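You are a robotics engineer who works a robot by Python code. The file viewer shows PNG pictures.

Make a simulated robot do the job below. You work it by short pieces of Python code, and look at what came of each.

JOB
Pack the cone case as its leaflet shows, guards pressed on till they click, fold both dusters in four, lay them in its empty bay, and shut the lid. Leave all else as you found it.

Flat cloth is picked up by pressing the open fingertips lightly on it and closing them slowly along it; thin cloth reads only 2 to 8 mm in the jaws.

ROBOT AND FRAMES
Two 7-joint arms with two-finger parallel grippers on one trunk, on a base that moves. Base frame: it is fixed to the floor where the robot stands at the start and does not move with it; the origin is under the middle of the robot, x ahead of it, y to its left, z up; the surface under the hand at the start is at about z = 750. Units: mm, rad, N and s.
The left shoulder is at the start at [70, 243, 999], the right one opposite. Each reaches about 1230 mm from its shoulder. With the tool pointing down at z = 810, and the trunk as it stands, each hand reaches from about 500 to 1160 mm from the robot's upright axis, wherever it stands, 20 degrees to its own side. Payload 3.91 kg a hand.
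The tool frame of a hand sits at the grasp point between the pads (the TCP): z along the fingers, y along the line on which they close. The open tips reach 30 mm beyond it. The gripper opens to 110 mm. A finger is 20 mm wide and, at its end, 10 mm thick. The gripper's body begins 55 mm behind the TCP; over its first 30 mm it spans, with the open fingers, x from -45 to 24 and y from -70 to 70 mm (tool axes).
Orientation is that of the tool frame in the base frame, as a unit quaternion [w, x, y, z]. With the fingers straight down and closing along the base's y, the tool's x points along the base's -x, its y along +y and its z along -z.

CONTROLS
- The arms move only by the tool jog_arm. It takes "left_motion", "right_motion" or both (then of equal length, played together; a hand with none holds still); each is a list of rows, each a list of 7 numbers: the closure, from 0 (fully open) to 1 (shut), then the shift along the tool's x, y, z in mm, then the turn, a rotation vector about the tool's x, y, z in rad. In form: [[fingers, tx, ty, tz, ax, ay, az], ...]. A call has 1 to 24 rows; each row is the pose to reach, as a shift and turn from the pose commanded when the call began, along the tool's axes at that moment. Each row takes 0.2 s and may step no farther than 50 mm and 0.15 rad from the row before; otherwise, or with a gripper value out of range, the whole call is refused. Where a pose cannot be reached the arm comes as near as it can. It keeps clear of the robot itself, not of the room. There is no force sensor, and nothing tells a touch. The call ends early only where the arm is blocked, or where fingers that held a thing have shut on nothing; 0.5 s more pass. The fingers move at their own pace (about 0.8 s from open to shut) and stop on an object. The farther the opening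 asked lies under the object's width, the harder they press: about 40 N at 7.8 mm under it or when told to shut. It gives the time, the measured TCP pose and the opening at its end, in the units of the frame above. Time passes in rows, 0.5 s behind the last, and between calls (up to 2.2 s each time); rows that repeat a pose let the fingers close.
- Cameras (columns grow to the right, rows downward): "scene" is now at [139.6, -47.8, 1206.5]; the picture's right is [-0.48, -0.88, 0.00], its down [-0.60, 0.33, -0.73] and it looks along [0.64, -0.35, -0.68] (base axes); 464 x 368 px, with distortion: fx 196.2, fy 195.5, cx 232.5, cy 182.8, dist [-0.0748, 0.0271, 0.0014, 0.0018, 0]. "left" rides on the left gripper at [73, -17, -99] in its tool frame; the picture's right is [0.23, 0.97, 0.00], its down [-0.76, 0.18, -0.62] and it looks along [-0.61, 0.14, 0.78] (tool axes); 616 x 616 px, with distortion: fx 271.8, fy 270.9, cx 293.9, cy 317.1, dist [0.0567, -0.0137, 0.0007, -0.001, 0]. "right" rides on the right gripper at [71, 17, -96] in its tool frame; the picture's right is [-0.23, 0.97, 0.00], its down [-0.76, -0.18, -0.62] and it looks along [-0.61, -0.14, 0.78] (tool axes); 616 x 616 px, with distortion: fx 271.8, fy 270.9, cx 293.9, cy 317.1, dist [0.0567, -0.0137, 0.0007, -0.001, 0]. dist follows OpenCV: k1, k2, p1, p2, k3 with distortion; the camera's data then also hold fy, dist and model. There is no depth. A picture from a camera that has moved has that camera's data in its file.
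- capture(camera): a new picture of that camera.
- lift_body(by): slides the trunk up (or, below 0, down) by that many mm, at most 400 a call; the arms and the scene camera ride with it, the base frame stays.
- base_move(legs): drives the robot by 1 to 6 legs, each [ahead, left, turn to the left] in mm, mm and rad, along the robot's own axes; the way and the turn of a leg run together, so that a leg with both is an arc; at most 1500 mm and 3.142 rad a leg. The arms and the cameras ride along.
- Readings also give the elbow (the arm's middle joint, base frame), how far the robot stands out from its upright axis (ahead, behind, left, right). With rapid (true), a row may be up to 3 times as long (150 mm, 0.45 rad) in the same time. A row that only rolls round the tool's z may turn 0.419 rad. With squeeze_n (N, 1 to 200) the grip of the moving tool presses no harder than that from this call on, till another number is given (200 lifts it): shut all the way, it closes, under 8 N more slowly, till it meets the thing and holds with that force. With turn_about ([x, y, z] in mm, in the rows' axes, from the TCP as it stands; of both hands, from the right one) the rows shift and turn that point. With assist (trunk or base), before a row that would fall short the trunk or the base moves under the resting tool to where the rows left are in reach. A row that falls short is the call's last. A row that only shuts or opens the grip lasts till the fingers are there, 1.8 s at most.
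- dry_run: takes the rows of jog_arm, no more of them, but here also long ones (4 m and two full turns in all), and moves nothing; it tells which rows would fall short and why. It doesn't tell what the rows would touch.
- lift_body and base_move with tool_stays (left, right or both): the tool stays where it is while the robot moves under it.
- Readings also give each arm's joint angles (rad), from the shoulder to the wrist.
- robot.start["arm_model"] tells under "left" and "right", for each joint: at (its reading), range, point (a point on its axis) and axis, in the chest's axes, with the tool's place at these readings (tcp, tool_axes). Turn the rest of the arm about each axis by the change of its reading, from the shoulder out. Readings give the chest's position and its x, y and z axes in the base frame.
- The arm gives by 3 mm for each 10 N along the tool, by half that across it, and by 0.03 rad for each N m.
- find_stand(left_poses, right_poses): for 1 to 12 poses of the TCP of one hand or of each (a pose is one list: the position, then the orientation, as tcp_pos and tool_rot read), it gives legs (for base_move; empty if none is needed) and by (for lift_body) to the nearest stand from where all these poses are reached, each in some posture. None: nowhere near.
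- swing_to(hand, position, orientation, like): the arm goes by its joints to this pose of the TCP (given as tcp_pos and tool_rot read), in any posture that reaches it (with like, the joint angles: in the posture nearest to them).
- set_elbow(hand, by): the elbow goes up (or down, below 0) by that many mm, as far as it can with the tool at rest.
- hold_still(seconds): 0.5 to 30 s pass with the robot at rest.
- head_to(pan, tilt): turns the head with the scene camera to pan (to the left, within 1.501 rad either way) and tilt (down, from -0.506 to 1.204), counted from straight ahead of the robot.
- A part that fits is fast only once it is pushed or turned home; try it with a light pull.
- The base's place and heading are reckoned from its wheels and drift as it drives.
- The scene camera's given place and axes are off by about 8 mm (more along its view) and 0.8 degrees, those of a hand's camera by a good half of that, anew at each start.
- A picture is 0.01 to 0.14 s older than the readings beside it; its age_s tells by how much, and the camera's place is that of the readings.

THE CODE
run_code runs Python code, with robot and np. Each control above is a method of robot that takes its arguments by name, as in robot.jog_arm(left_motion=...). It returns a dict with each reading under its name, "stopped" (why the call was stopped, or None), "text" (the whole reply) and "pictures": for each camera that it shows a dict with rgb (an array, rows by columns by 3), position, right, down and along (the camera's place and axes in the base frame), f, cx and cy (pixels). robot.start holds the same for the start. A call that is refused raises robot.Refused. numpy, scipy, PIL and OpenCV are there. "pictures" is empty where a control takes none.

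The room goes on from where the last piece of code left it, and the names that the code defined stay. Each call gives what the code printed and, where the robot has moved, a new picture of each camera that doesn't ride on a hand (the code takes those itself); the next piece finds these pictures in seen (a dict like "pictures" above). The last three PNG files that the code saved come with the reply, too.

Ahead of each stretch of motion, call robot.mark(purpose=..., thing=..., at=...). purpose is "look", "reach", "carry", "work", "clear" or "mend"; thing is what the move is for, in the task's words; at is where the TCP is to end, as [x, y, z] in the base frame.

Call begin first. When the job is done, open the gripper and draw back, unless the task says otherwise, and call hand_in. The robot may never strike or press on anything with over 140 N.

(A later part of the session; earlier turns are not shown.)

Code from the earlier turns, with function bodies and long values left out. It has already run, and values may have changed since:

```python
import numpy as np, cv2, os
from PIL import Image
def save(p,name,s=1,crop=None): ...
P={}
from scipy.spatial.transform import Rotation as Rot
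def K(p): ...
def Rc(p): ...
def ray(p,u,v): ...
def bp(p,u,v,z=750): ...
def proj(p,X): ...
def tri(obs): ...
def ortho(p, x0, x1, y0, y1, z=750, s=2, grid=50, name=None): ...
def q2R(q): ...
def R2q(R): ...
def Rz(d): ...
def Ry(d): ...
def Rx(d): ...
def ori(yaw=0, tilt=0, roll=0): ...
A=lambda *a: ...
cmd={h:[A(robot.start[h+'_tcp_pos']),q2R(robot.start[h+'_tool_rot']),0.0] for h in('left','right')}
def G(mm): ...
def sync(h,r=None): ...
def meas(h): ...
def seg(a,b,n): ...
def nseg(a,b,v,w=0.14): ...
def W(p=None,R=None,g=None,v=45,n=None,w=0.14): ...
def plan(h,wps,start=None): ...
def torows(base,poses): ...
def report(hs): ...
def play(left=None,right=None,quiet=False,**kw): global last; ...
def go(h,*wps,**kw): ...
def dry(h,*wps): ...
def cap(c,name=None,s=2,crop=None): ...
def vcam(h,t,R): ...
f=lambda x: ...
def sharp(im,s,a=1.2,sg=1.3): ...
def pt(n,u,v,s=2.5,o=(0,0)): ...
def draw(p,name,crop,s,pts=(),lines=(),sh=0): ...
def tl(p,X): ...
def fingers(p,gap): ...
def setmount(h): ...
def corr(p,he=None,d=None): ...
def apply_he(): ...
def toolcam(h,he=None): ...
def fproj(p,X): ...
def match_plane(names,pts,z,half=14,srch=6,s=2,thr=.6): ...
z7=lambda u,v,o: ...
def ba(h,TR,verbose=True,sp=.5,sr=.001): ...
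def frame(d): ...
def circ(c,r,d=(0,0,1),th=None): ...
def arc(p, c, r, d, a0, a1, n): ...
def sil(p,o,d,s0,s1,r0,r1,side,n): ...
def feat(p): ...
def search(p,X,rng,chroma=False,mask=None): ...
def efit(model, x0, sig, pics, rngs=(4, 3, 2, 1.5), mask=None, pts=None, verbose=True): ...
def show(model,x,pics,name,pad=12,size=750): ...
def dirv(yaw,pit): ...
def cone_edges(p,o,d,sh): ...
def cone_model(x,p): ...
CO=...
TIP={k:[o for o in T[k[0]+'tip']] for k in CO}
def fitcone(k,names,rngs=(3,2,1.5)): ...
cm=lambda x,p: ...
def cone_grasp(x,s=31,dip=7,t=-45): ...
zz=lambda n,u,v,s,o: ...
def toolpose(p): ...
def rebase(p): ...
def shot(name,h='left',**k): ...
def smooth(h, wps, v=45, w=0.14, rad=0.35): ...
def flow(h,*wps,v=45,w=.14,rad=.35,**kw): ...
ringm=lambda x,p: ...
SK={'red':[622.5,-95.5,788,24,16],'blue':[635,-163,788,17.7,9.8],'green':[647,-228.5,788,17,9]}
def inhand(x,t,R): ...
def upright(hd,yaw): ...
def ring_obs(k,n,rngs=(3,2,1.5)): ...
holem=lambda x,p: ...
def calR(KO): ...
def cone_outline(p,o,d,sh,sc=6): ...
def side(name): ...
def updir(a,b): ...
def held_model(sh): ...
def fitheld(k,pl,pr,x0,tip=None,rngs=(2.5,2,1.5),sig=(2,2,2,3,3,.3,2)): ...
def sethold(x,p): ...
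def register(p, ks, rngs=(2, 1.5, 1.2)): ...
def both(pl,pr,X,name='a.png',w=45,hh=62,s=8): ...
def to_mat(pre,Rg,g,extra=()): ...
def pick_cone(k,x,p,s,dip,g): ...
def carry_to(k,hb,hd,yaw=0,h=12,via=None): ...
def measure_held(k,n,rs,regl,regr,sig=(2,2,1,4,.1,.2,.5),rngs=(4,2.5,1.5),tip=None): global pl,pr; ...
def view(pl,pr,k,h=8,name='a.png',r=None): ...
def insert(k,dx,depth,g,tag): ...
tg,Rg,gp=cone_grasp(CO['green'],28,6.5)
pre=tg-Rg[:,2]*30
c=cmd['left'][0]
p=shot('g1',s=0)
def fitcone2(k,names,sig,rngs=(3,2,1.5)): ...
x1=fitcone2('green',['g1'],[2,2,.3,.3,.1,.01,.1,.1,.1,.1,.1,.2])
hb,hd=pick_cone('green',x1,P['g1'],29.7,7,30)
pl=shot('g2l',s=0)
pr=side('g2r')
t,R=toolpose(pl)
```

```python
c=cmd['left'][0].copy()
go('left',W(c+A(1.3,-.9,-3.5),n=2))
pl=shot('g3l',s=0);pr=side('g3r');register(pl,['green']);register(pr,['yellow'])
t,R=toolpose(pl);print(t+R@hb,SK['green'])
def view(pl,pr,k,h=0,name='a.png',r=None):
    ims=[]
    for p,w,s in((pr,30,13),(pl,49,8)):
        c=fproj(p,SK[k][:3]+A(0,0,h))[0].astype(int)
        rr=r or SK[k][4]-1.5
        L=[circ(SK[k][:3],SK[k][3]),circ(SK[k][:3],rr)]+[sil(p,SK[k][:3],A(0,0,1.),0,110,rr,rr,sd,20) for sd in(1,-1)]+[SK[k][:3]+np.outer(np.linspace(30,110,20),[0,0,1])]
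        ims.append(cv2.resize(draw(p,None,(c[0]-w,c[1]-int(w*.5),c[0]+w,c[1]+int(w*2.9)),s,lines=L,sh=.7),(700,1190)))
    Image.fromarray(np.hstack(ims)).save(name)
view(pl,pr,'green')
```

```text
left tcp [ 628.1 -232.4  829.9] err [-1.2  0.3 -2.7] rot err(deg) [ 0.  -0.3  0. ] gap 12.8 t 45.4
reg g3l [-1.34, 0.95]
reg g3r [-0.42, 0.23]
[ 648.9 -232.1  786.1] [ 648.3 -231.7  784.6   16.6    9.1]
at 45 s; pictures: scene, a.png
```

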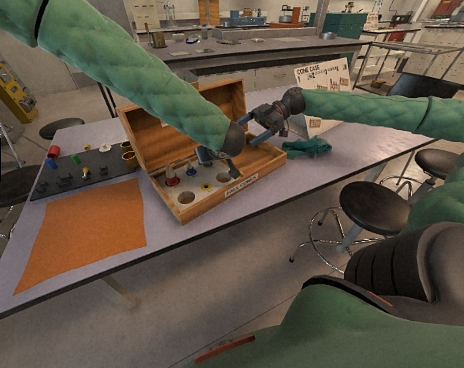

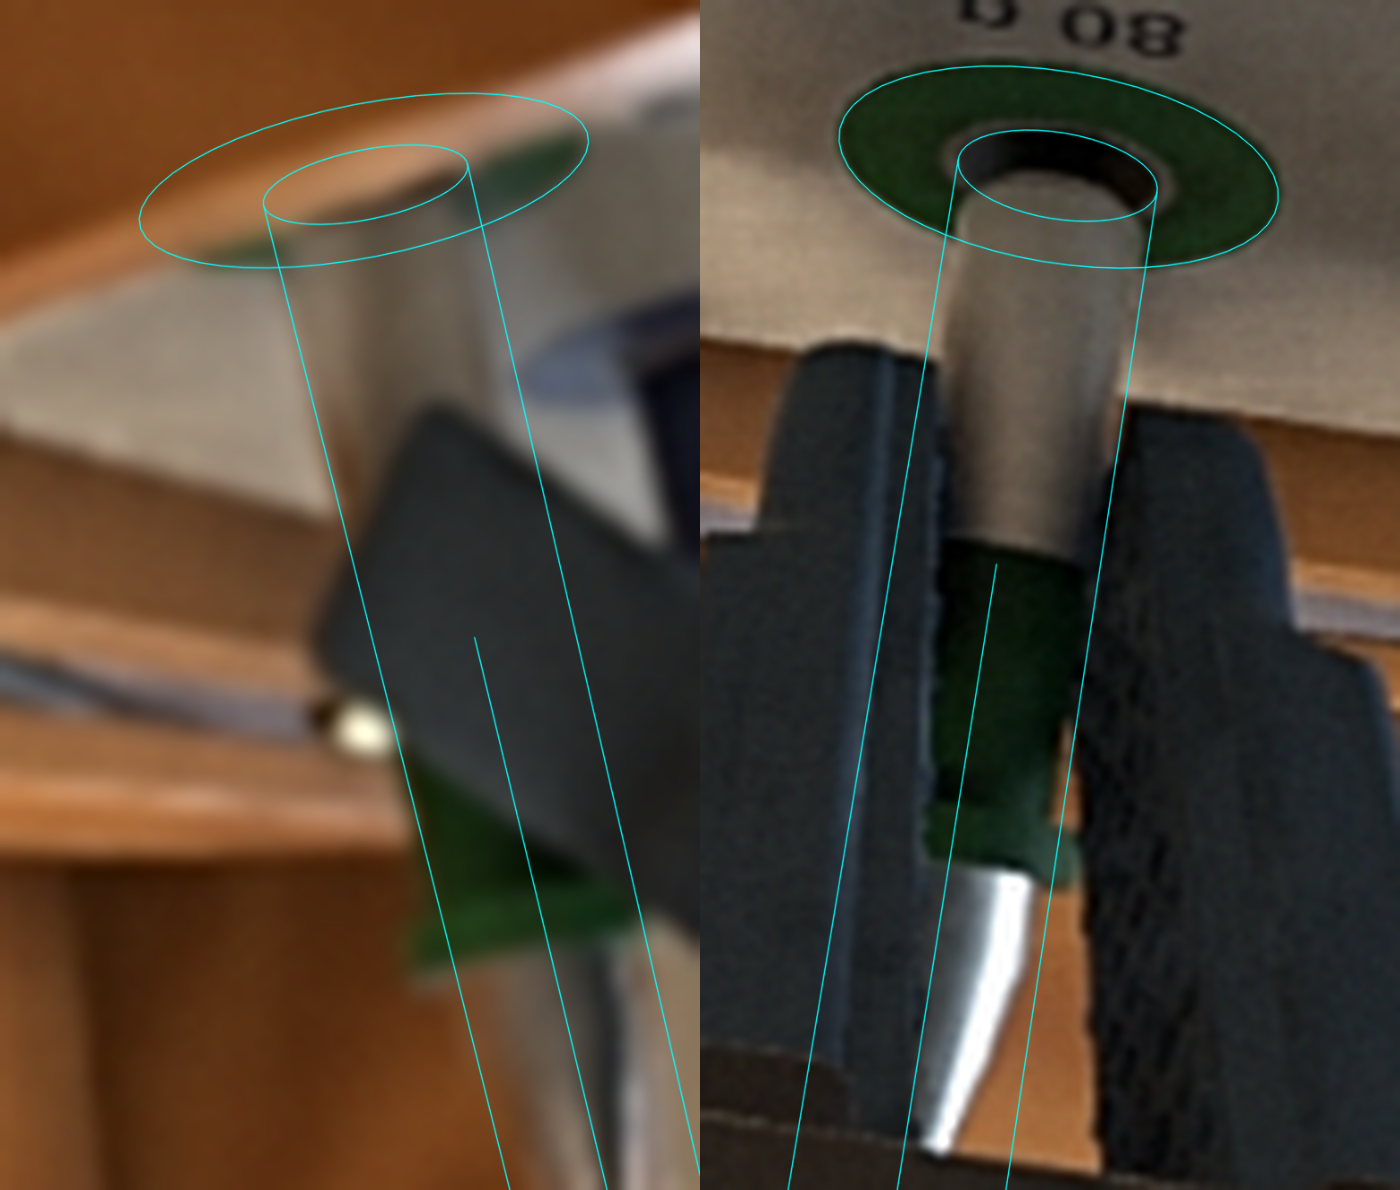

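```python
ok=insert('green',(-.9,0),13.5,50,'g4')
pl=shot('g4l',s=0);pr=side('g4r');view(pl,pr,'green')
```

```text
left tcp [ 627.2 -232.6  824.7] err [-1.2  0.1 -2.9] rot err(deg) [ 0.  -0.2  0. ] gap 12.8 t 46.3
went 5.199999999999932
left tcp [ 627.1 -232.5  816.5] err [-1.3  0.2 -2.6] rot err(deg) [ 0.  -0.3  0. ] gap 12.8 t 47.4
went 13.399999999999977
at 47 s; pictures: scene, a.png
```

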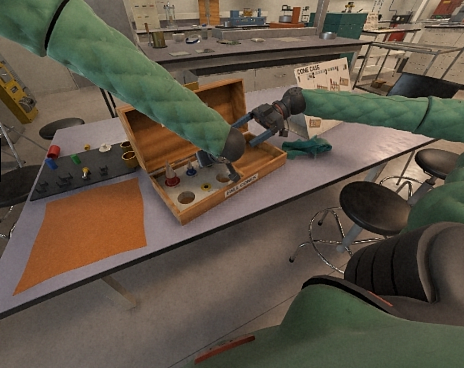

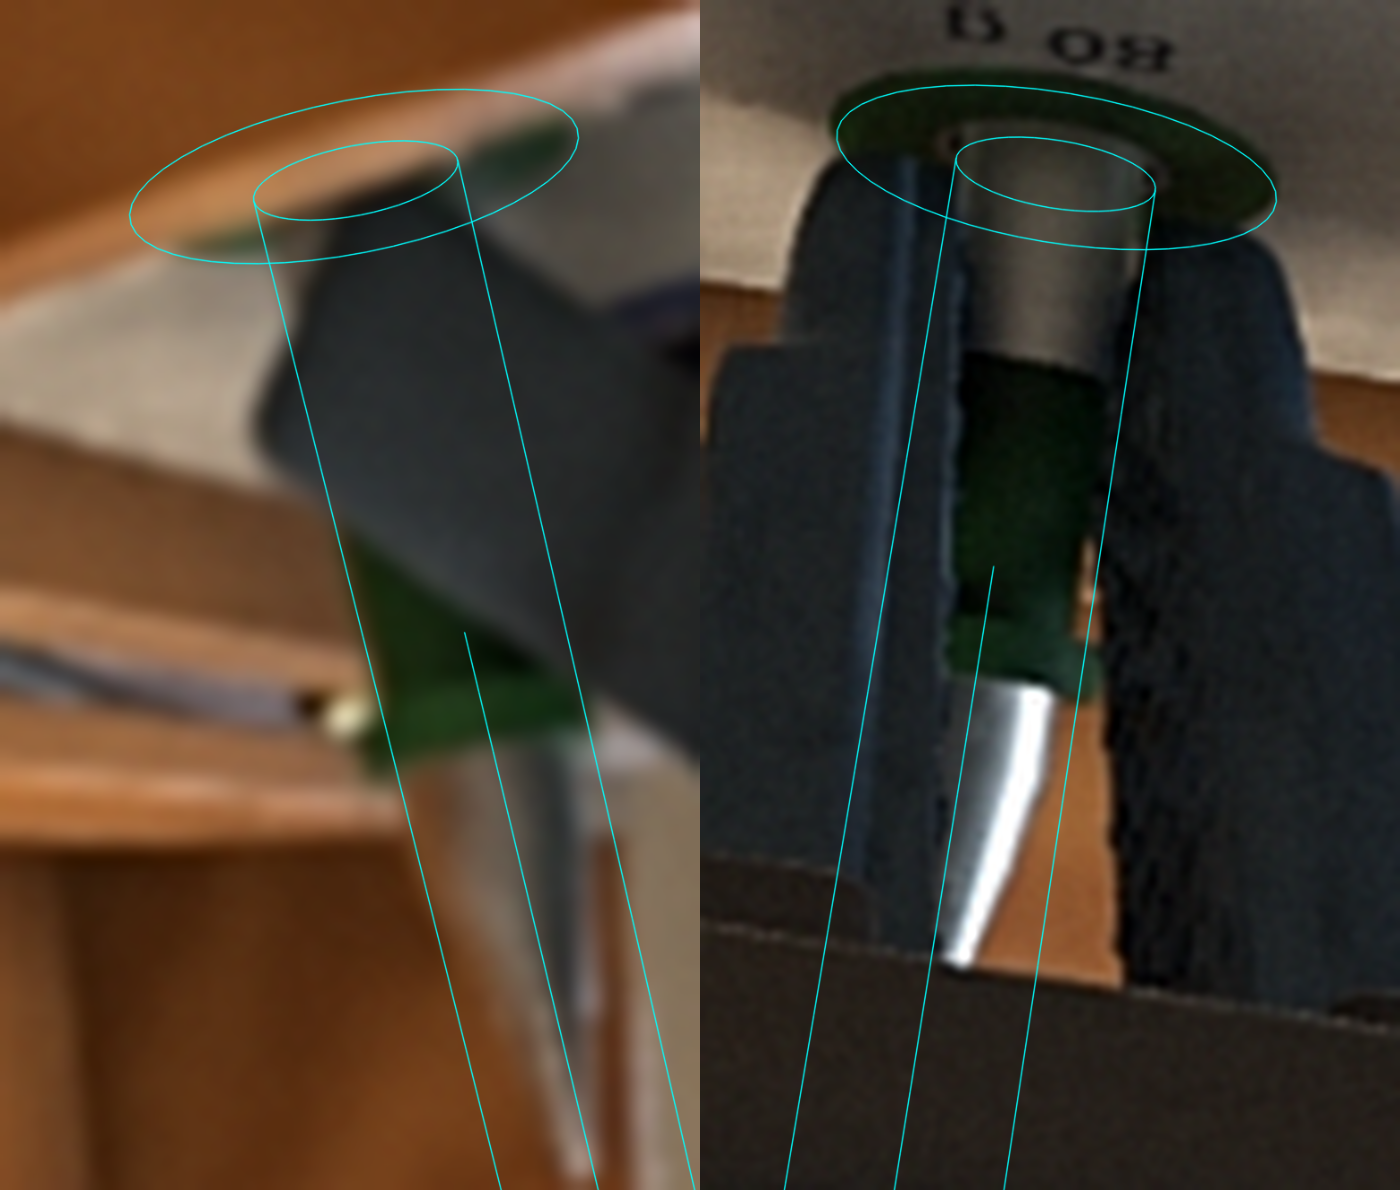

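```python
robot.mark(purpose='clear',thing='green cone',at=cmd['left'][0].tolist())
go('left',W(g=G(29),n=1))
pl=shot('g5l',s=0);pr=side('g5r');view(pl,pr,'green',0,'b.png')
tg,Rg,gp=cone_grasp(CO['yellow'],28,6.5);pre=tg-Rg[:,2]*30
robot.mark(purpose='reach',thing='yellow cone',at=tg.tolist())
c=cmd['left'][0]
flow('left',W(c+A(-38,0,55)),W([580,-150,915],ori(0,35),G(36)),W([590,-10,915],ori(0,20)),W([700,130,915],ori(0,-8)),W(pre+A(-25,-5,55),Rg),W(pre,Rg))
p=shot('y1',s=0)
x1=efit(cone_model,CO['yellow'],[2,2,.3,.5,.1,.01,.1,.1,.1,.01,.1,.01],[p],(3,2,1.5))
draw(p,'a.png',(200,180,400,370),6,lines=[X for X,c in cone_model(x1,p)]);
```

```text
left tcp [ 627.3 -232.8  816.6] err [-1.1 -0.1 -2.5] rot err(deg) [ 0.1 -0.2  0.2] gap 28.6 t 47.9
left tcp [866.9 165.4 820.1] err [-0.6 -0.1  0.1] rot err(deg) [-0.1 -0.3 -0. ] gap 35.7 t 51.8
fit [805.4, 169.36, 775.24, -3.77, 1.59, 5.72, 6.78, 9.06, 27.56, 44.01, 47.87, 64.7] n 72 rms 0.41
at 52 s; pictures: scene, b.png, a.png
```

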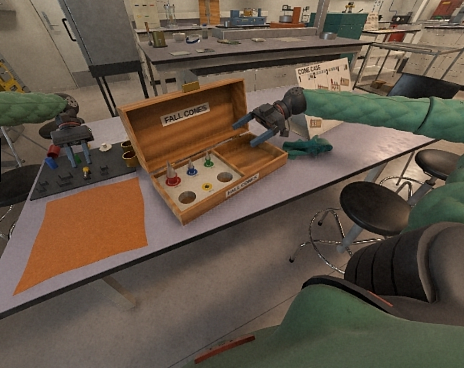

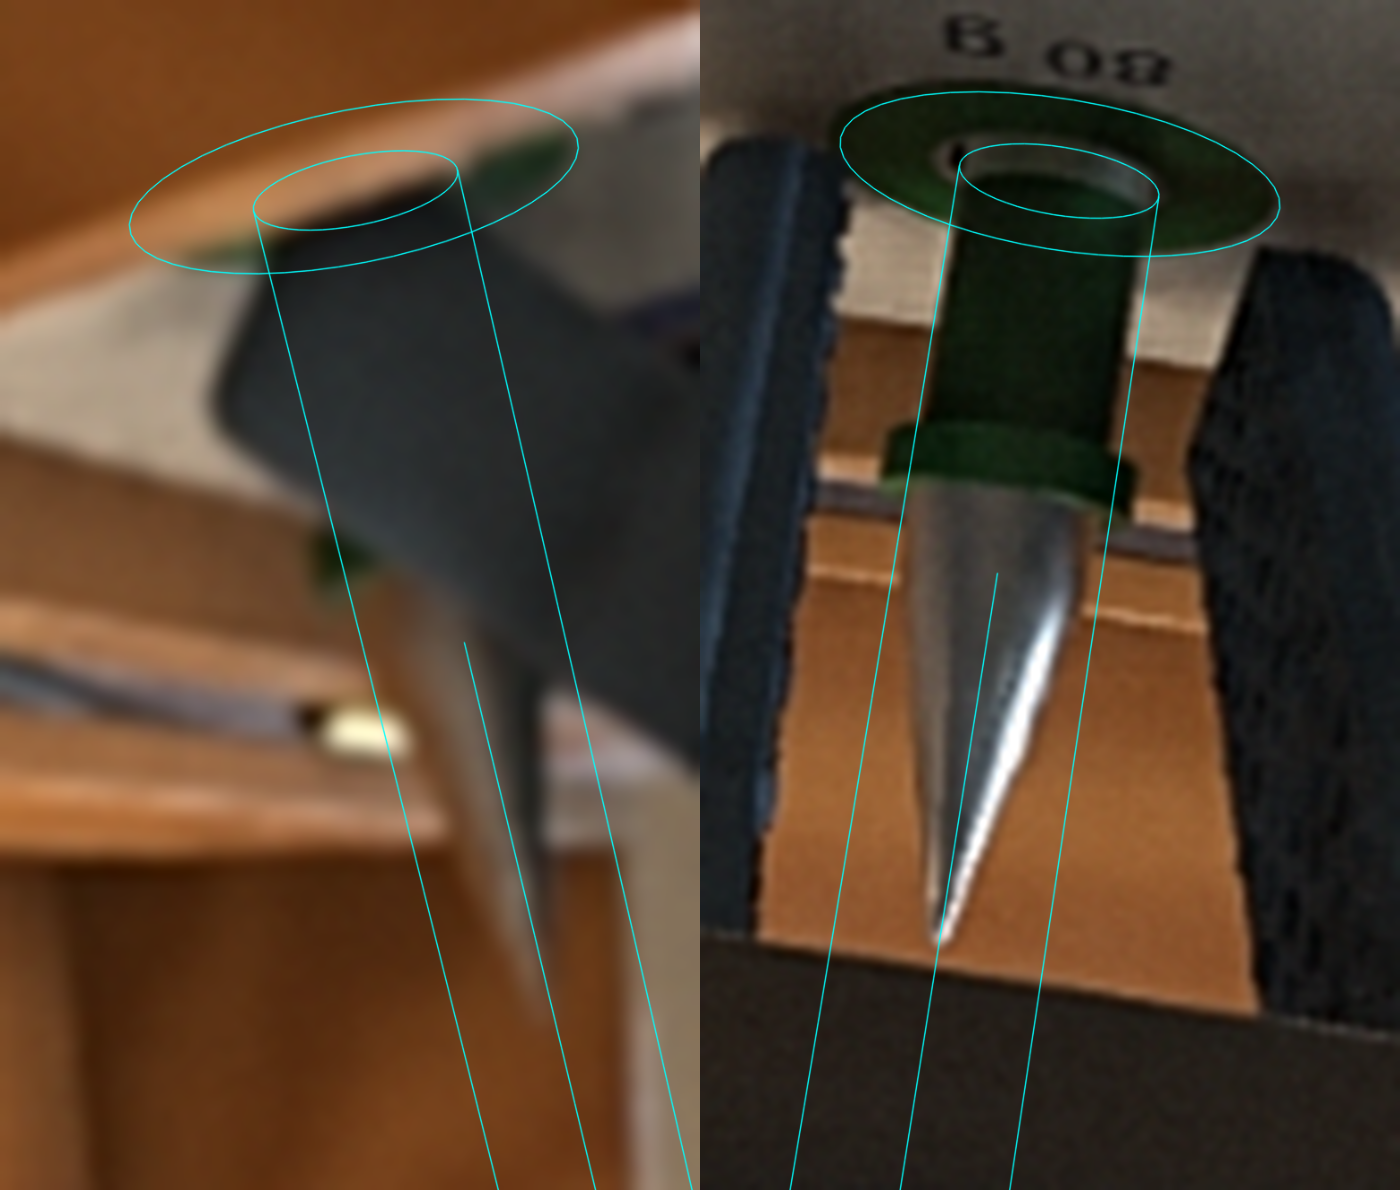

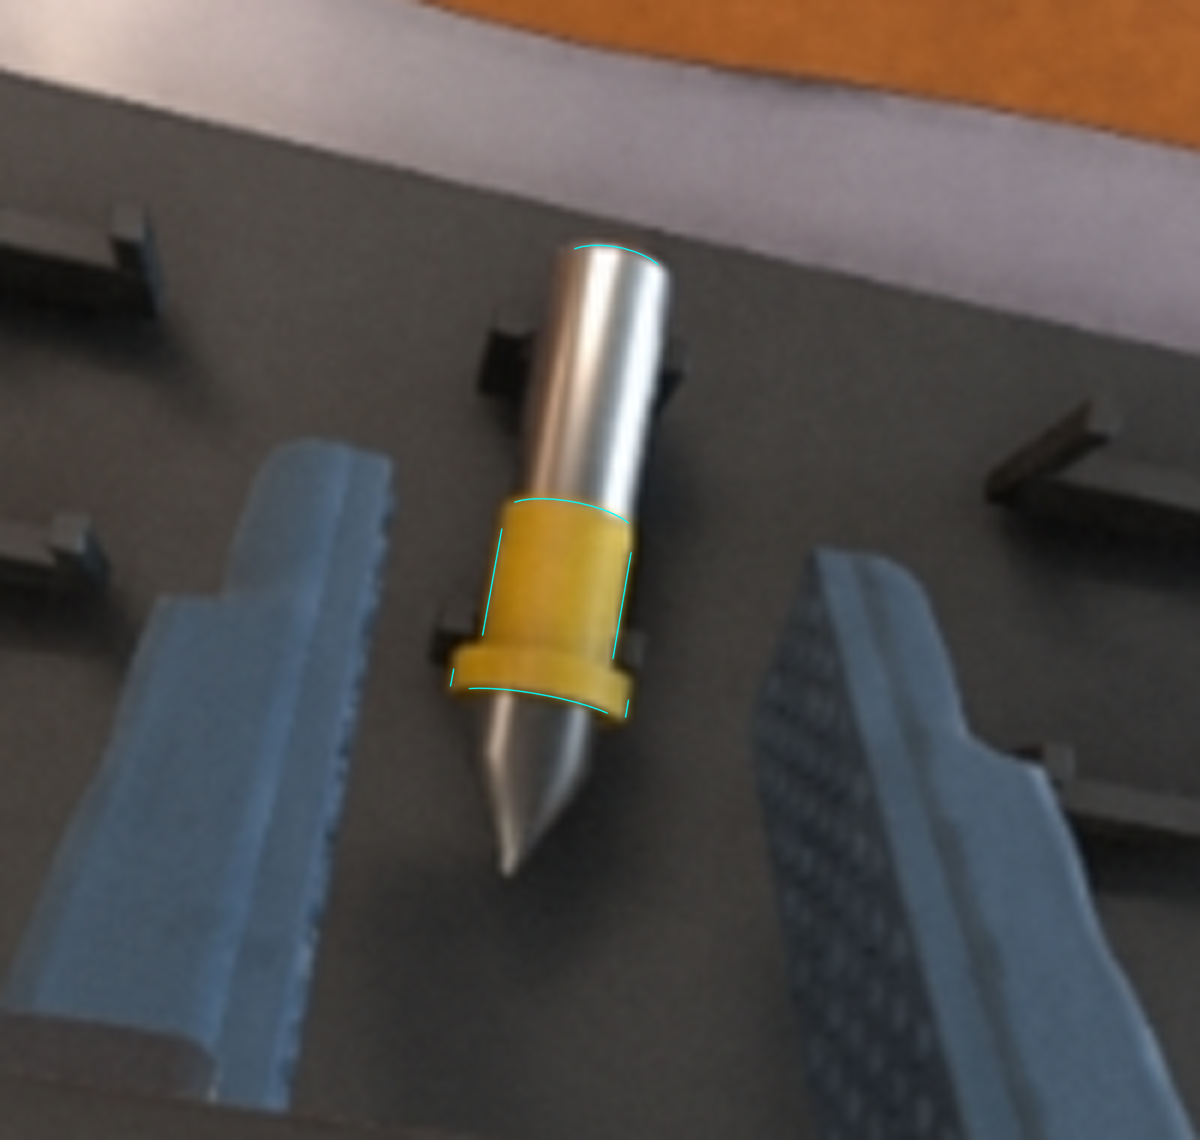

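```python
x1[3]=-3.55;x1[1]-=.1;x1[4]=1.1;x1[2]+=.3;CO['yellow']=x1
Rt=ori(0,45);dry('left',W([680,115,905],ori(0,-3)),W([560,-40,895],ori(0,28)),W([526,-181,815],Rt))
hb,hd=pick_cone('yellow',x1,P['y1'],28.3,6,28);print(hb,hd)
carry_to('yellow',hb,hd,h=8,via=[W([560,-30,900],ori(0,28))])
pl=shot('y2l',s=0);pr=side('y2r');register(pl,['yellow']);register(pr,['yellow'])
t,R=toolpose(pl);print(t+R@hb,SK['yellow'])
view(pl,pr,'yellow',0)
```

```text
every row is in reach
left tcp [847.1 167.  797.7] err [-0.2  0.3 -0.9] rot err(deg) [ 0.2 -0.4  0. ] gap 11.5 t 53.6
[15.1 -0.4 44.8] [-0.7 -0.  -0.7]
left tcp [ 526.7 -179.9  831.7] err [ 0.4  0.8 -3. ] rot err(deg) [ 0.4  0.  -0.1] gap 11.5 t 57.7
reg y2l [-1.01, 0.35]
reg y2r [1.16, -1.63]
[ 548.5 -180.   789.3] [ 547.7 -181.1  784.7   16.3    8.3]
at 58 s; pictures: scene, a.png
```

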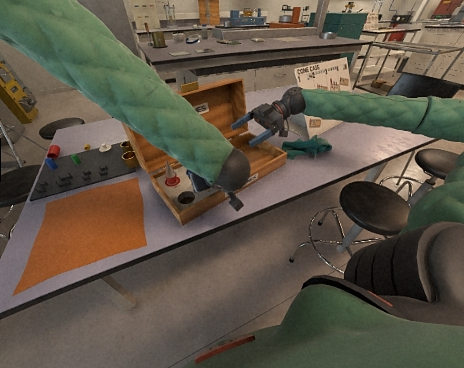

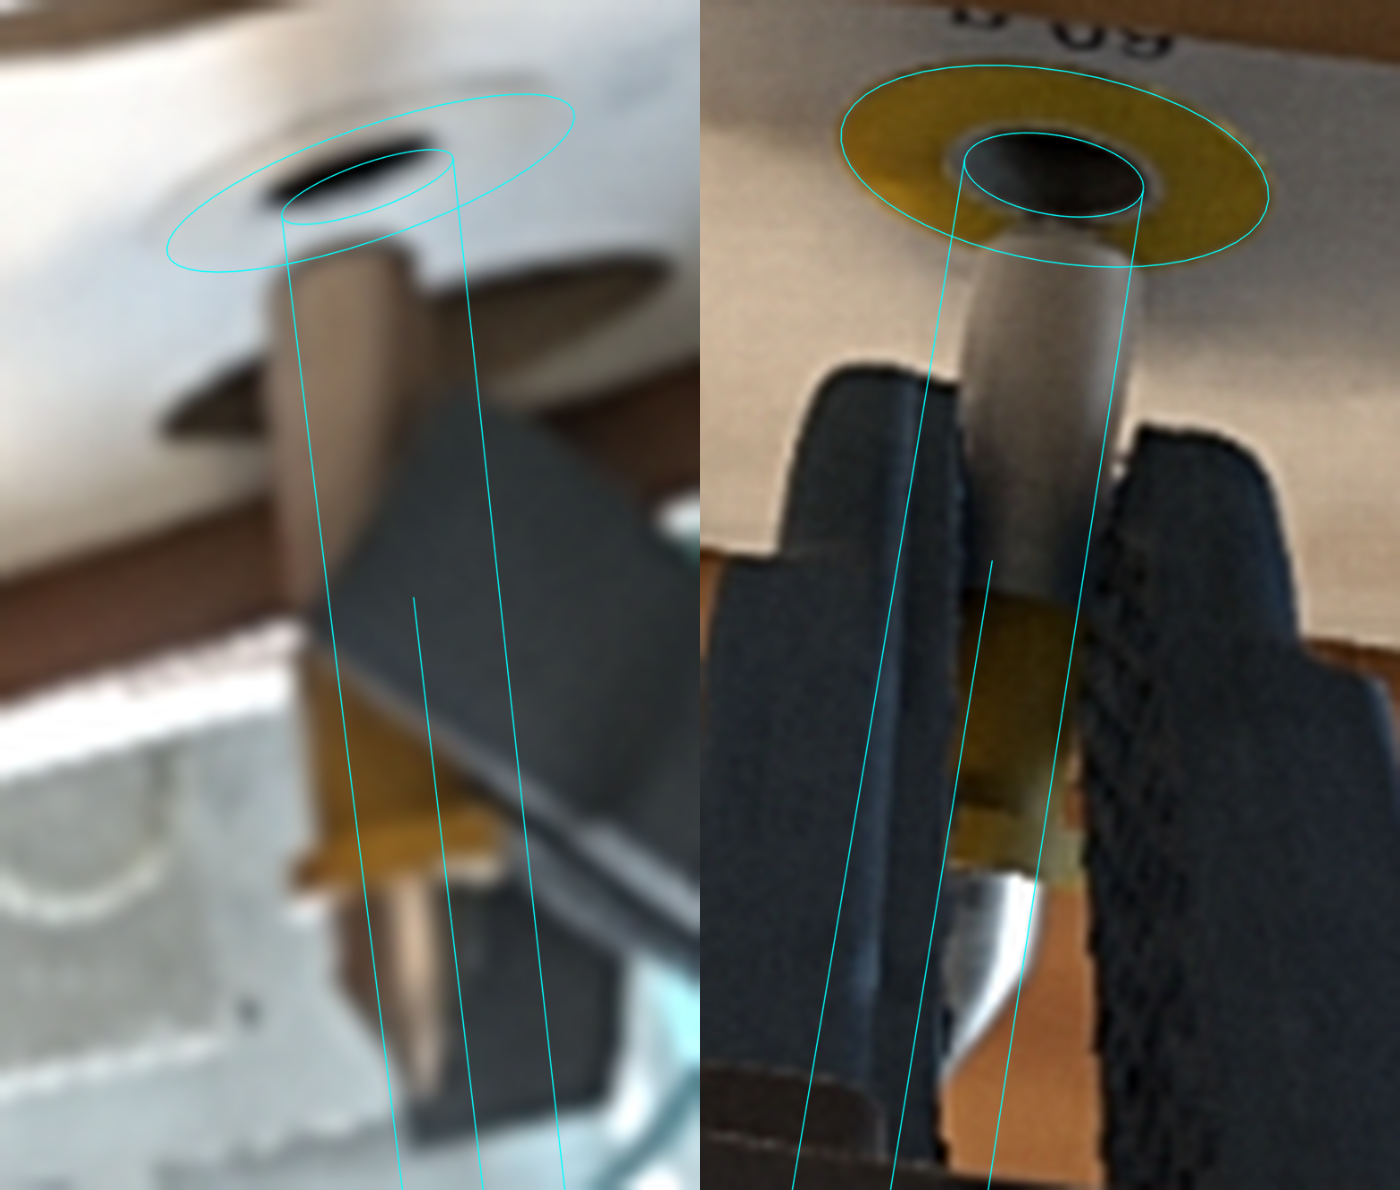

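```python
def nudge(h,d,rot=None,about=None,n=2,**kw):
    c,R,g=cmd[h];c=c.copy()
    if rot is not None:
        Q=Rot.from_rotvec(np.radians(rot)).as_matrix();pv=c+R@about;c=pv+Q@(c-pv);R=Q@R
    return go(h,W(c+A(d),R,n=n),**kw)
nudge('left',(-1.25,-1.5,-2.8),(0,-.9,0),hb)
def reg_side(p,crop=(215,90,330,230)):
    # register on the reference side picture by the fixed woodwork
    ref=P['r2'];g=lambda q:cv2.GaussianBlur(q['rgb'].astype('f4').mean(2),(0,0),.8)
    sh=[]
    for u,v in[(136,106),(158,168),(430,72),(182,281),(100,305),(30,345)]:
        a=g(ref)[v-14:v+14,u-14:u+14];b=g(p)[v-18:v+18,u-18:u+18]
        a=cv2.resize(a,None,fx=8,fy=8,interpolation=cv2.INTER_CUBIC);b=cv2.resize(b,None,fx=8,fy=8,interpolation=cv2.INTER_CUBIC)
        m=cv2.matchTemplate(b,a,cv2.TM_CCOEFF_NORMED);i,j=np.unravel_index(m.argmax(),m.shape)
        if m[i,j]>.93: sh.append(((u,v),(u+j/8-4,v+i/8-4)))
    d0=np.array([ray(ref,*a) for a,b in sh]);p['position']=ref['position'];p['right'],p['down'],p['along']=ref['right'],ref['down'],ref['along']
    d1=np.array([ray(p,*b) for a,b in sh]);Q=Rot.align_vectors(d0,d1)[0].as_matrix()
    p['right'],p['down'],p['along']=(Q@Rc(ref)).T;print('side shift',[np.round(A(b)-a,2).tolist() for a,b in sh])
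pl=shot('y3l',s=0);pr=side('y3r');register(pl,['yellow']);reg_side(pr)
t,R=toolpose(pl);print(t+R@hb,SK['yellow'])
view(pl,pr,'yellow',0)
```

```text
left tcp [ 524.6 -181.6  828.8] err [ 0.2  0.6 -2.7] rot err(deg) [ 0.4 -0.1  0. ] gap 11.5 t 58.4
reg y3l [-0.55, 0.98]
side shift [[0.62, 0.0], [0.75, 0.12], [2.12, -1.12], [0.38, 0.38], [0.62, 0.5], [0.62, 0.75]]
[ 547.1 -181.6  786.8] [ 547.7 -181.1  784.7   16.3    8.3]
at 58 s; pictures: scene, a.png
```

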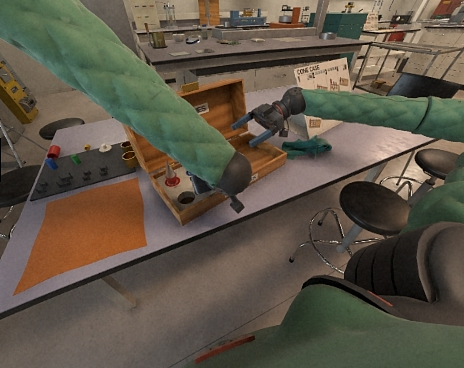

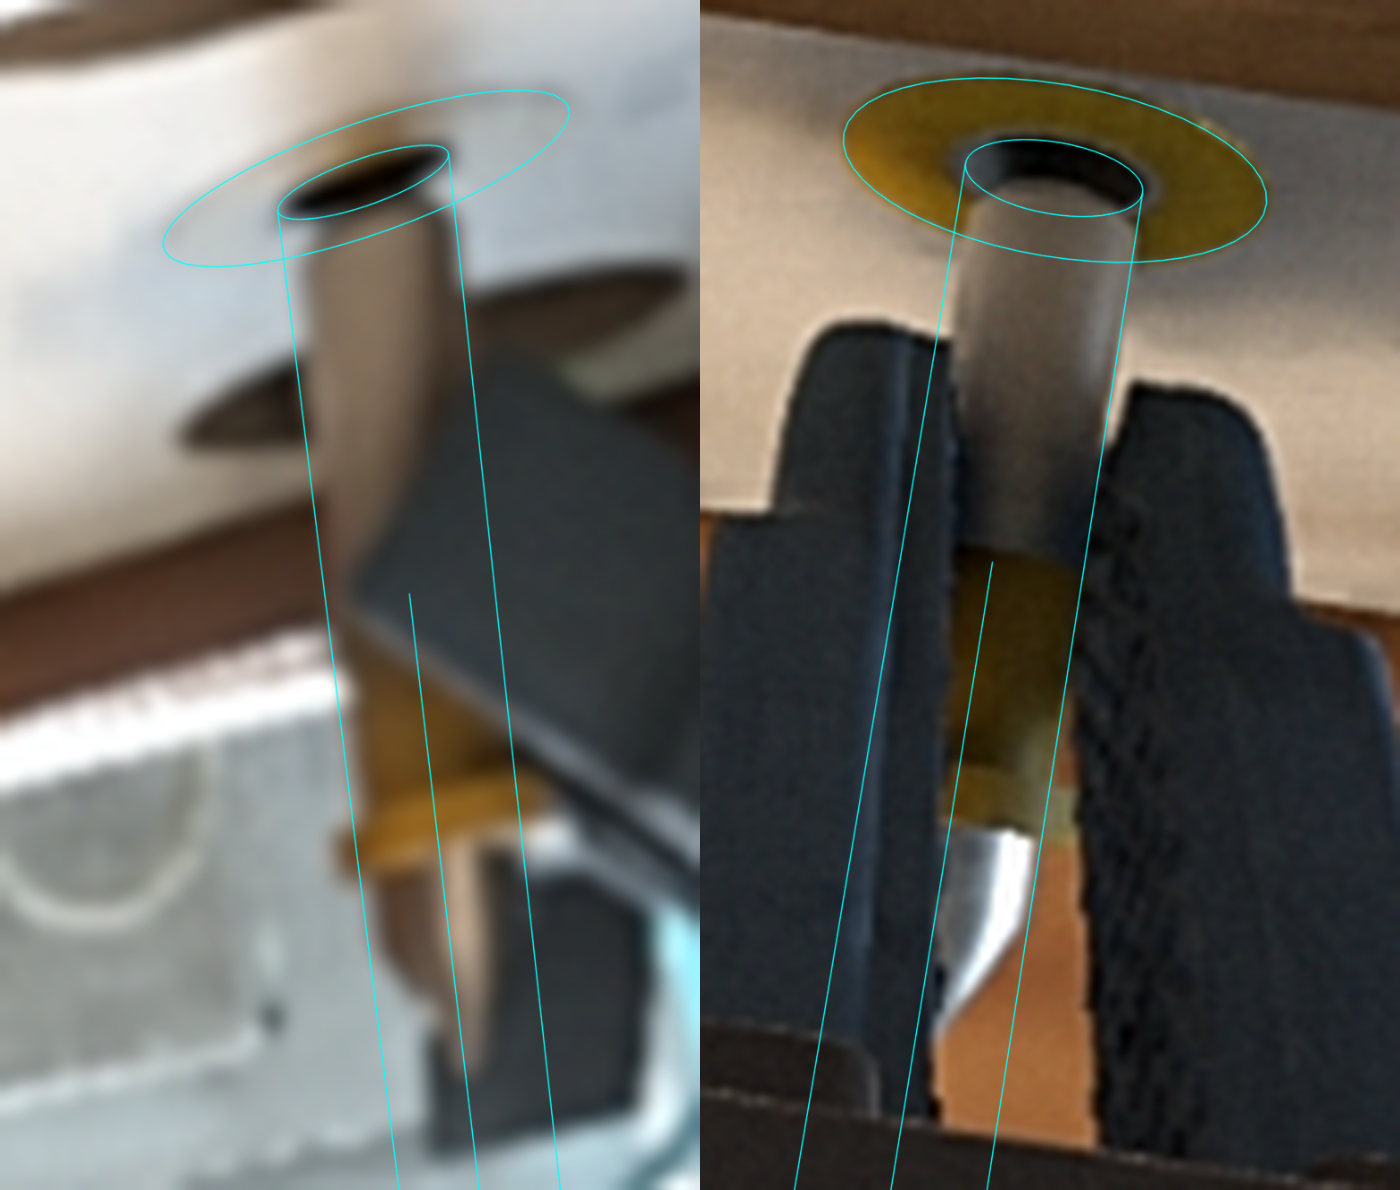

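```python
ok=insert('yellow',(.3,-.5),13.3,50,'y4')
pl=shot('y4l',s=0);pr=side('y4r');reg_side(pr);view(pl,pr,'yellow')
```

```text
left tcp [ 524.6 -182.5  823.6] err [-0.1  0.2 -2.9] rot err(deg) [ 0.4 -0.1 -0.1] gap 11.5 t 59.3
went 5.199999999999932
left tcp [ 524.6 -182.4  815.3] err [-0.1  0.3 -2.9] rot err(deg) [ 0.4 -0.1  0. ] gap 11.5 t 60.4
went 13.5
side shift [[0.75, 0.0], [0.88, 0.12], [2.62, -1.38], [0.5, 0.38], [0.62, 0.62], [0.62, 0.88]]
at 60 s; pictures: scene, a.png
```

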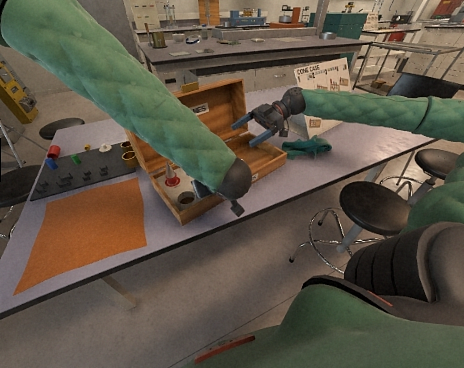

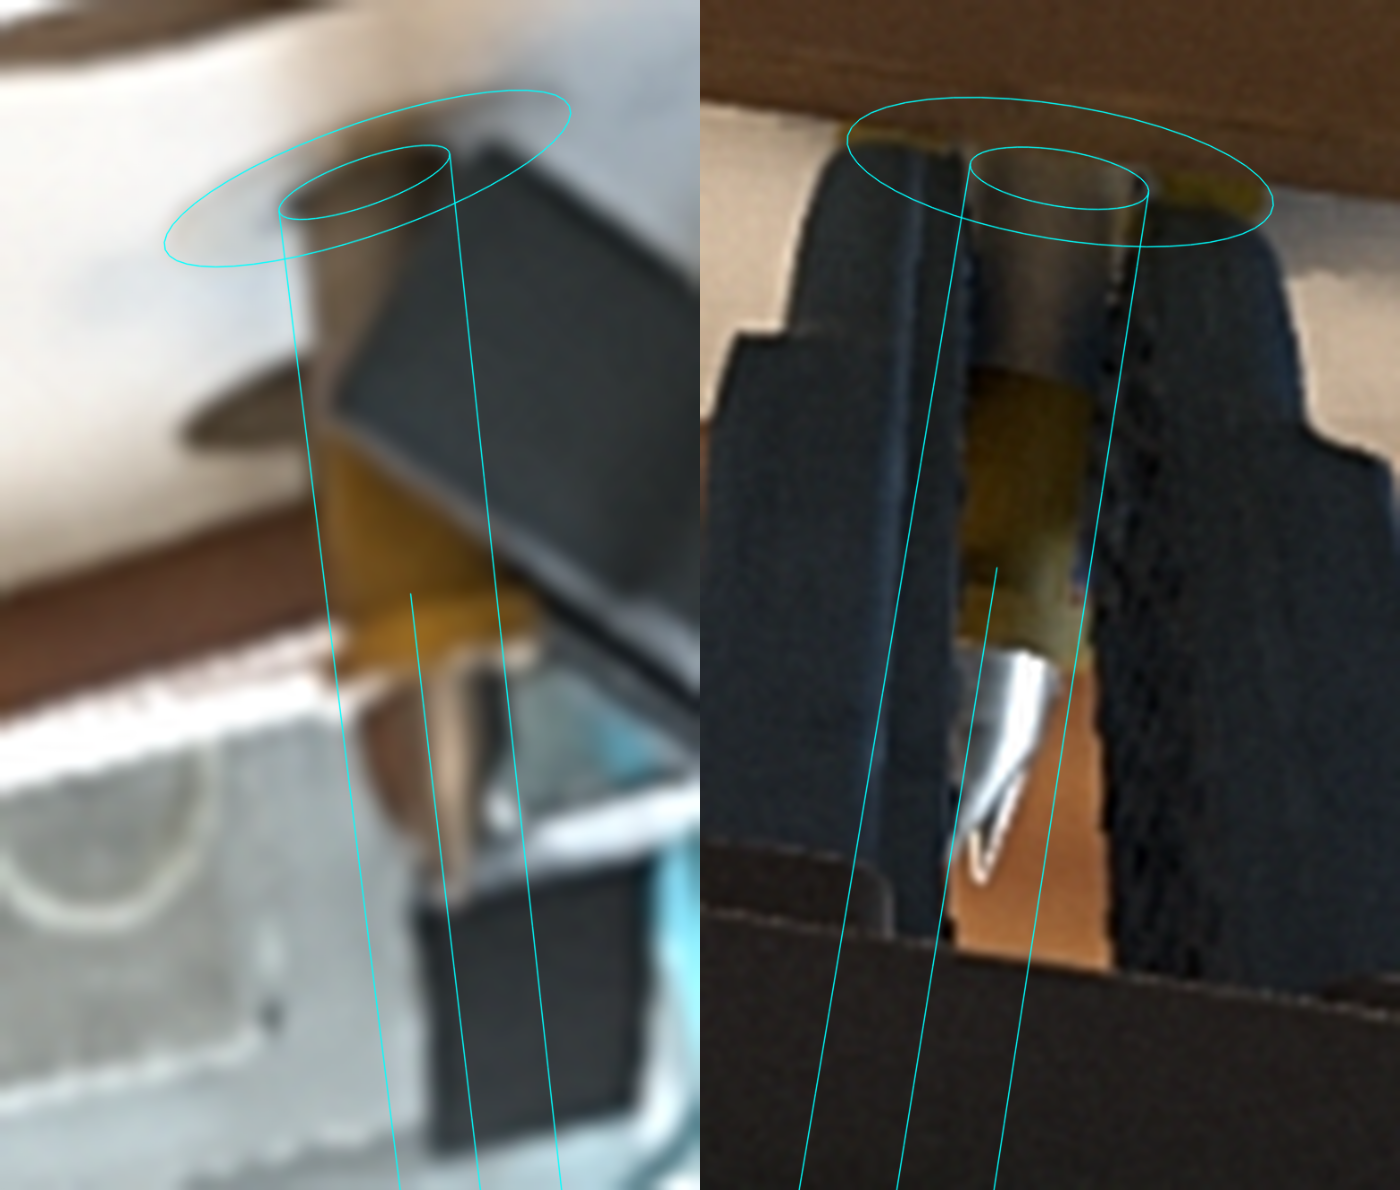

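```python
robot.mark(purpose='clear',thing='yellow cone',at=cmd['left'][0].tolist())
go('left',W(g=G(29),n=1))
pl=shot('y5l',s=0);pr=side('y5r');reg_side(pr);view(pl,pr,'yellow',0,'b.png')
robot.mark(purpose='reach',thing='green guard',at=[943,202,800])
c=cmd['left'][0]
flow('left',W(c+A(-15,5,65)),W([560,-20,905],ori(0,32),G(60)),W([700,150,915],ori(0,20)),W([900,200,885],ori(0,15)))
p=shot('h1',s=2.5)
```

```text
left tcp [ 524.3 -181.9  815.5] err [-0.4  0.8 -2.7] rot err(deg) [ 0.4 -0.1 -0.1] gap 28.6 t 61.0
side shift [[0.5, -0.12], [0.75, 0.0], [2.5, -1.5], [0.38, 0.25], [0.5, 0.5], [0.5, 0.62]]
left tcp [899.5 200.3 884.8] err [-0.5  0.3 -0.2] rot err(deg) [ 0.2 -0.1 -0.1] gap 60.6 t 64.9
at 65 s; pictures: scene, b.png, h1.png
```

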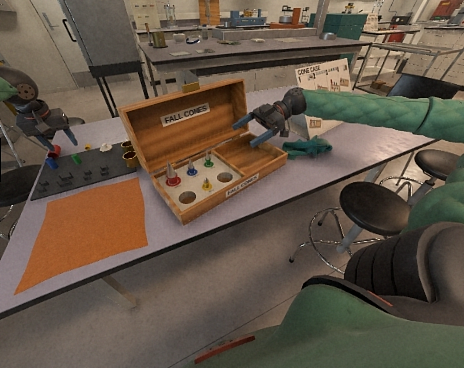

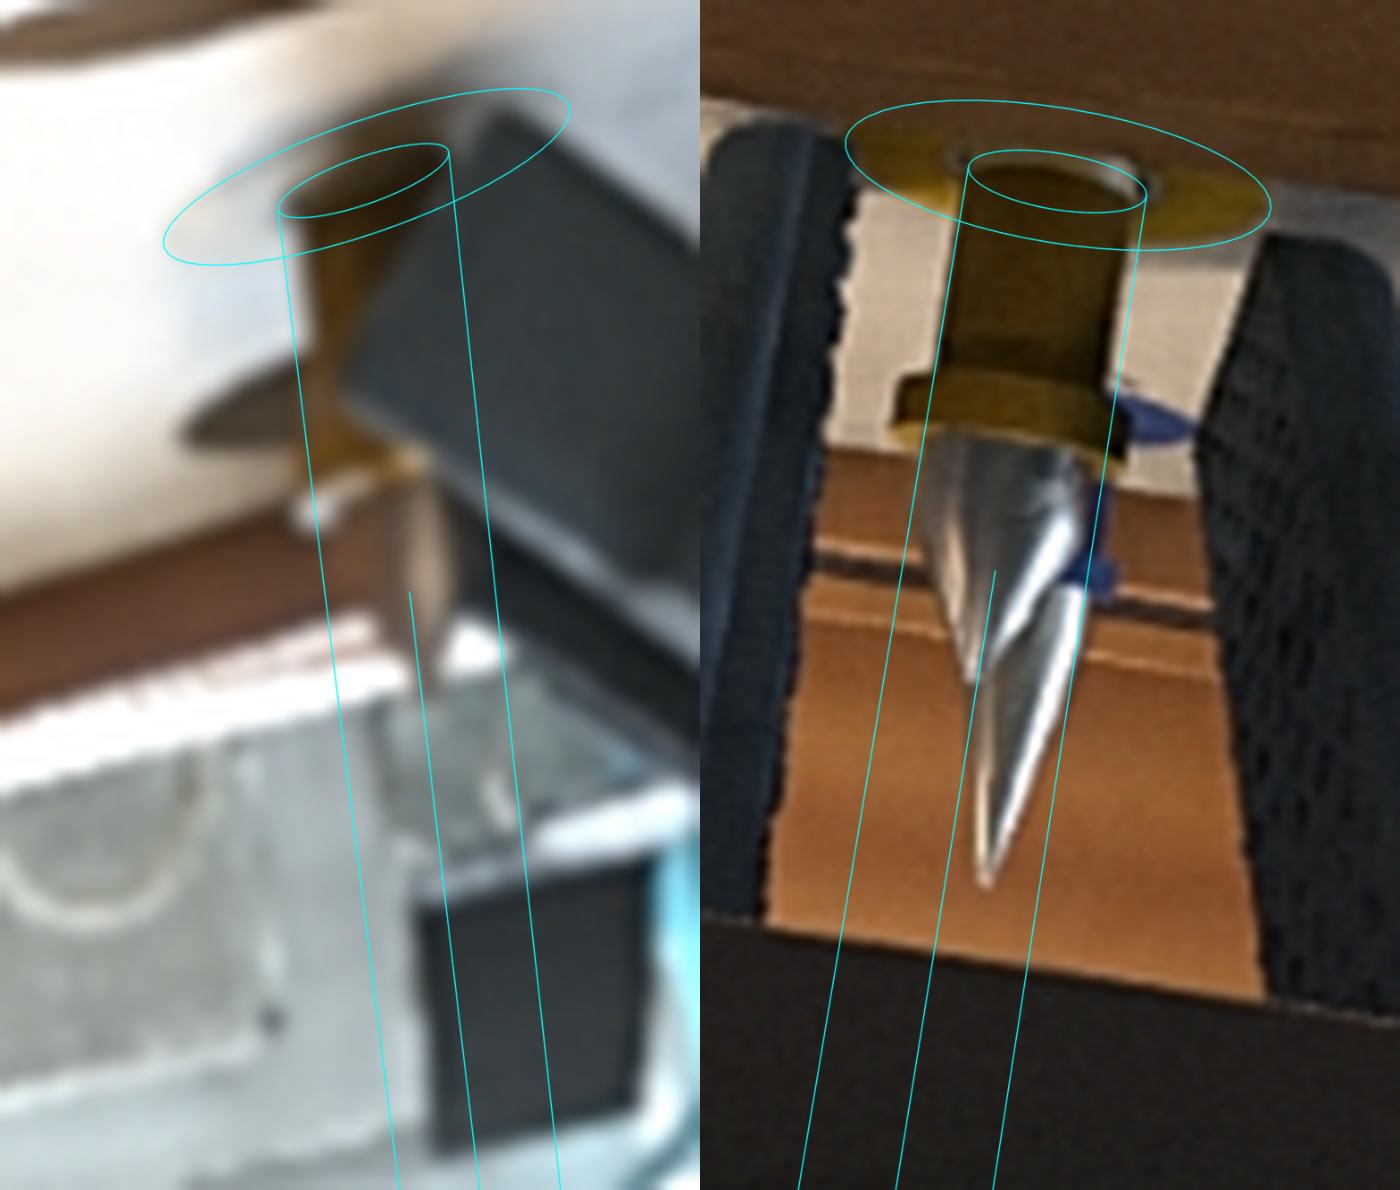

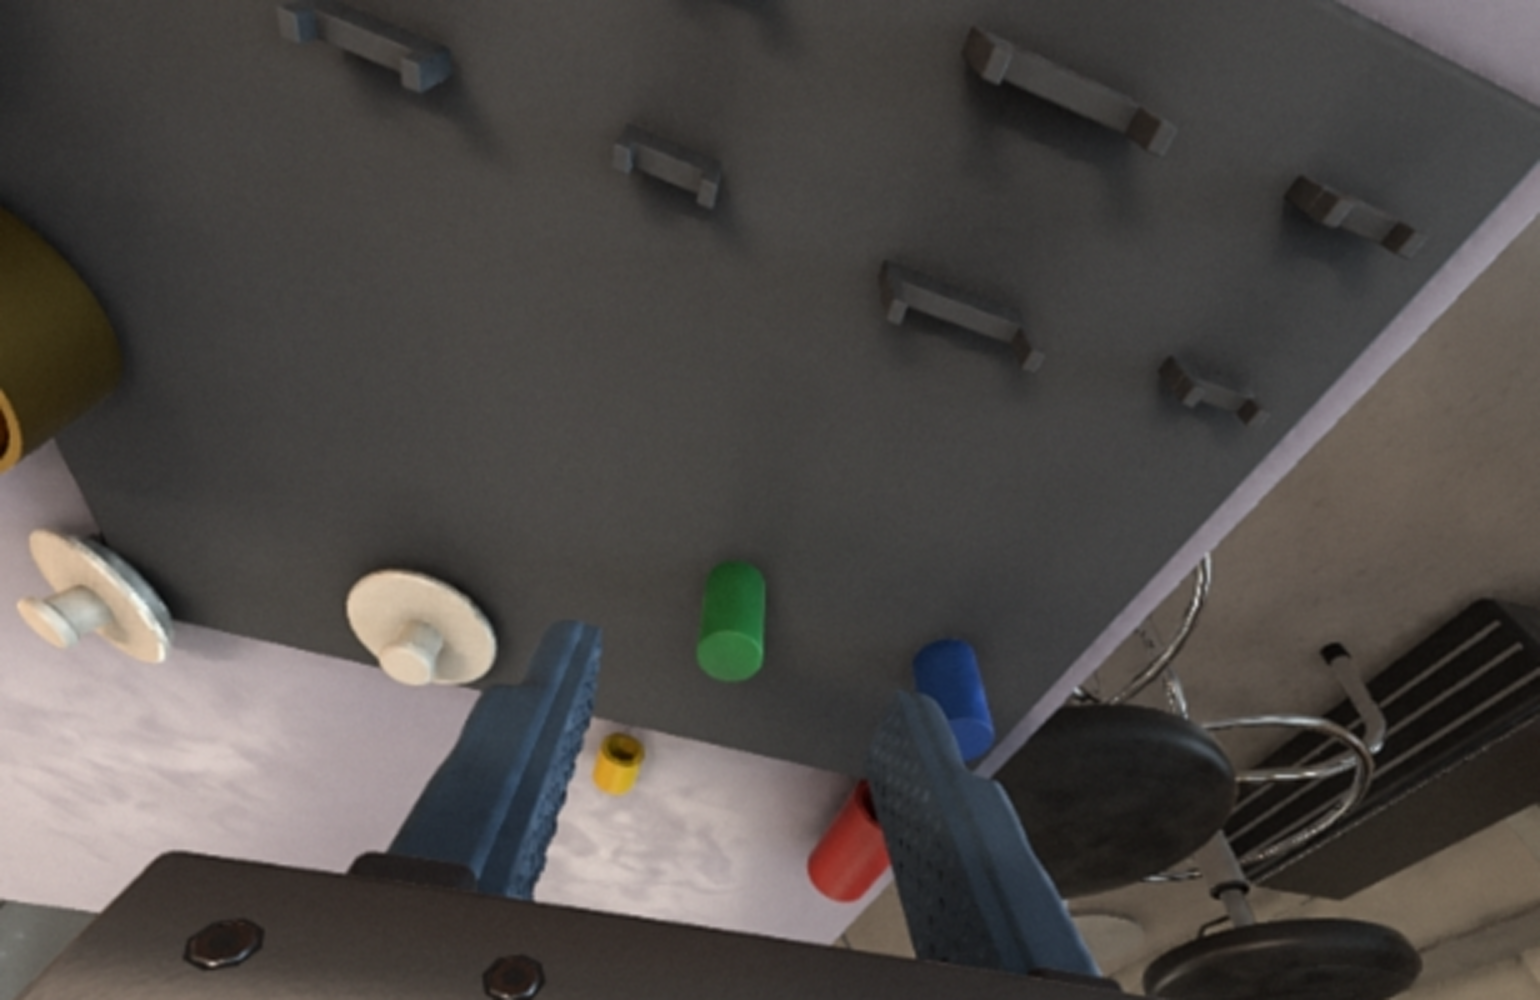

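```python
def stand_model(x,p):
    o=A(x[0],x[1],x[2]);d=A(0,0,1.);H=x[3]-x[2]
    E=[(sil(p,o,d,2,H-2,x[4],x[4],sd,12),True) for sd in(1,-1)]
    E.append((arc(p,o+d*H,x[4],d,110,250,14),True));E.append((arc(p,o,x[4],d,-60,60,10),True));return E
GD={}
GD['green']=efit(stand_model,[948,202,756,793.4,9.5],[3,3,1,3,1],[P['m1'],P['h1']],(3,2,1.5))
efit(lambda x,p:[(circ(x[:3],x[3]),True)],[*GD['green'][[0,1,3,4]]],[2,2,.1,1],[P['m2']])
show(stand_model,GD['green'],[P['m1'],P['h1']],'a.png',size=600)
c=bp(*pt('h1',943,665),756);print('blue base',c)
print('yellow',bp(*pt('h1',622,748),757),bp(*pt('h1',614,778),757))
print('red',bp(*pt('h1',845,865),767))
print('lid1',tri([pt('m2',464,841),pt('h1',405,662)]),tri([pt('m2',476,834),pt('h1',421,627)]))
print('lid2',bp(*pt('h1',100,597),762))
a=draw(P['b4'],None,(405,320,505,400),7,sh=.7);b=draw(P['b5'],None,(440,300,540,380),7,sh=.7)
Image.fromarray(np.hstack([a,b])).save('b.png')
draw(P['h1'],'c.png',(220,240,410,370),8,sh=.7);
```

```text
fit [949.69, 203.04, 758.19, 794.14, 10.35] n 101 rms 0.52
fit [948.09, 202.65, 794.14, 10.53] n 52 rms 0.42
blue base [965.4 288.7 756. ]
yellow [1048.8  171.9  757. ] [1072.2  170.1  757. ]
red [1098.9  297.   767. ]
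lid1 (array([989.9,  96.8, 785.8]), [0.1, 0.1]) (array([989.6,  96.4, 767.6]), [0.0, 0.0])
lid2 [1012.9  -16.5  762. ]
at 65 s; pictures: a.png, b.png, c.png
```

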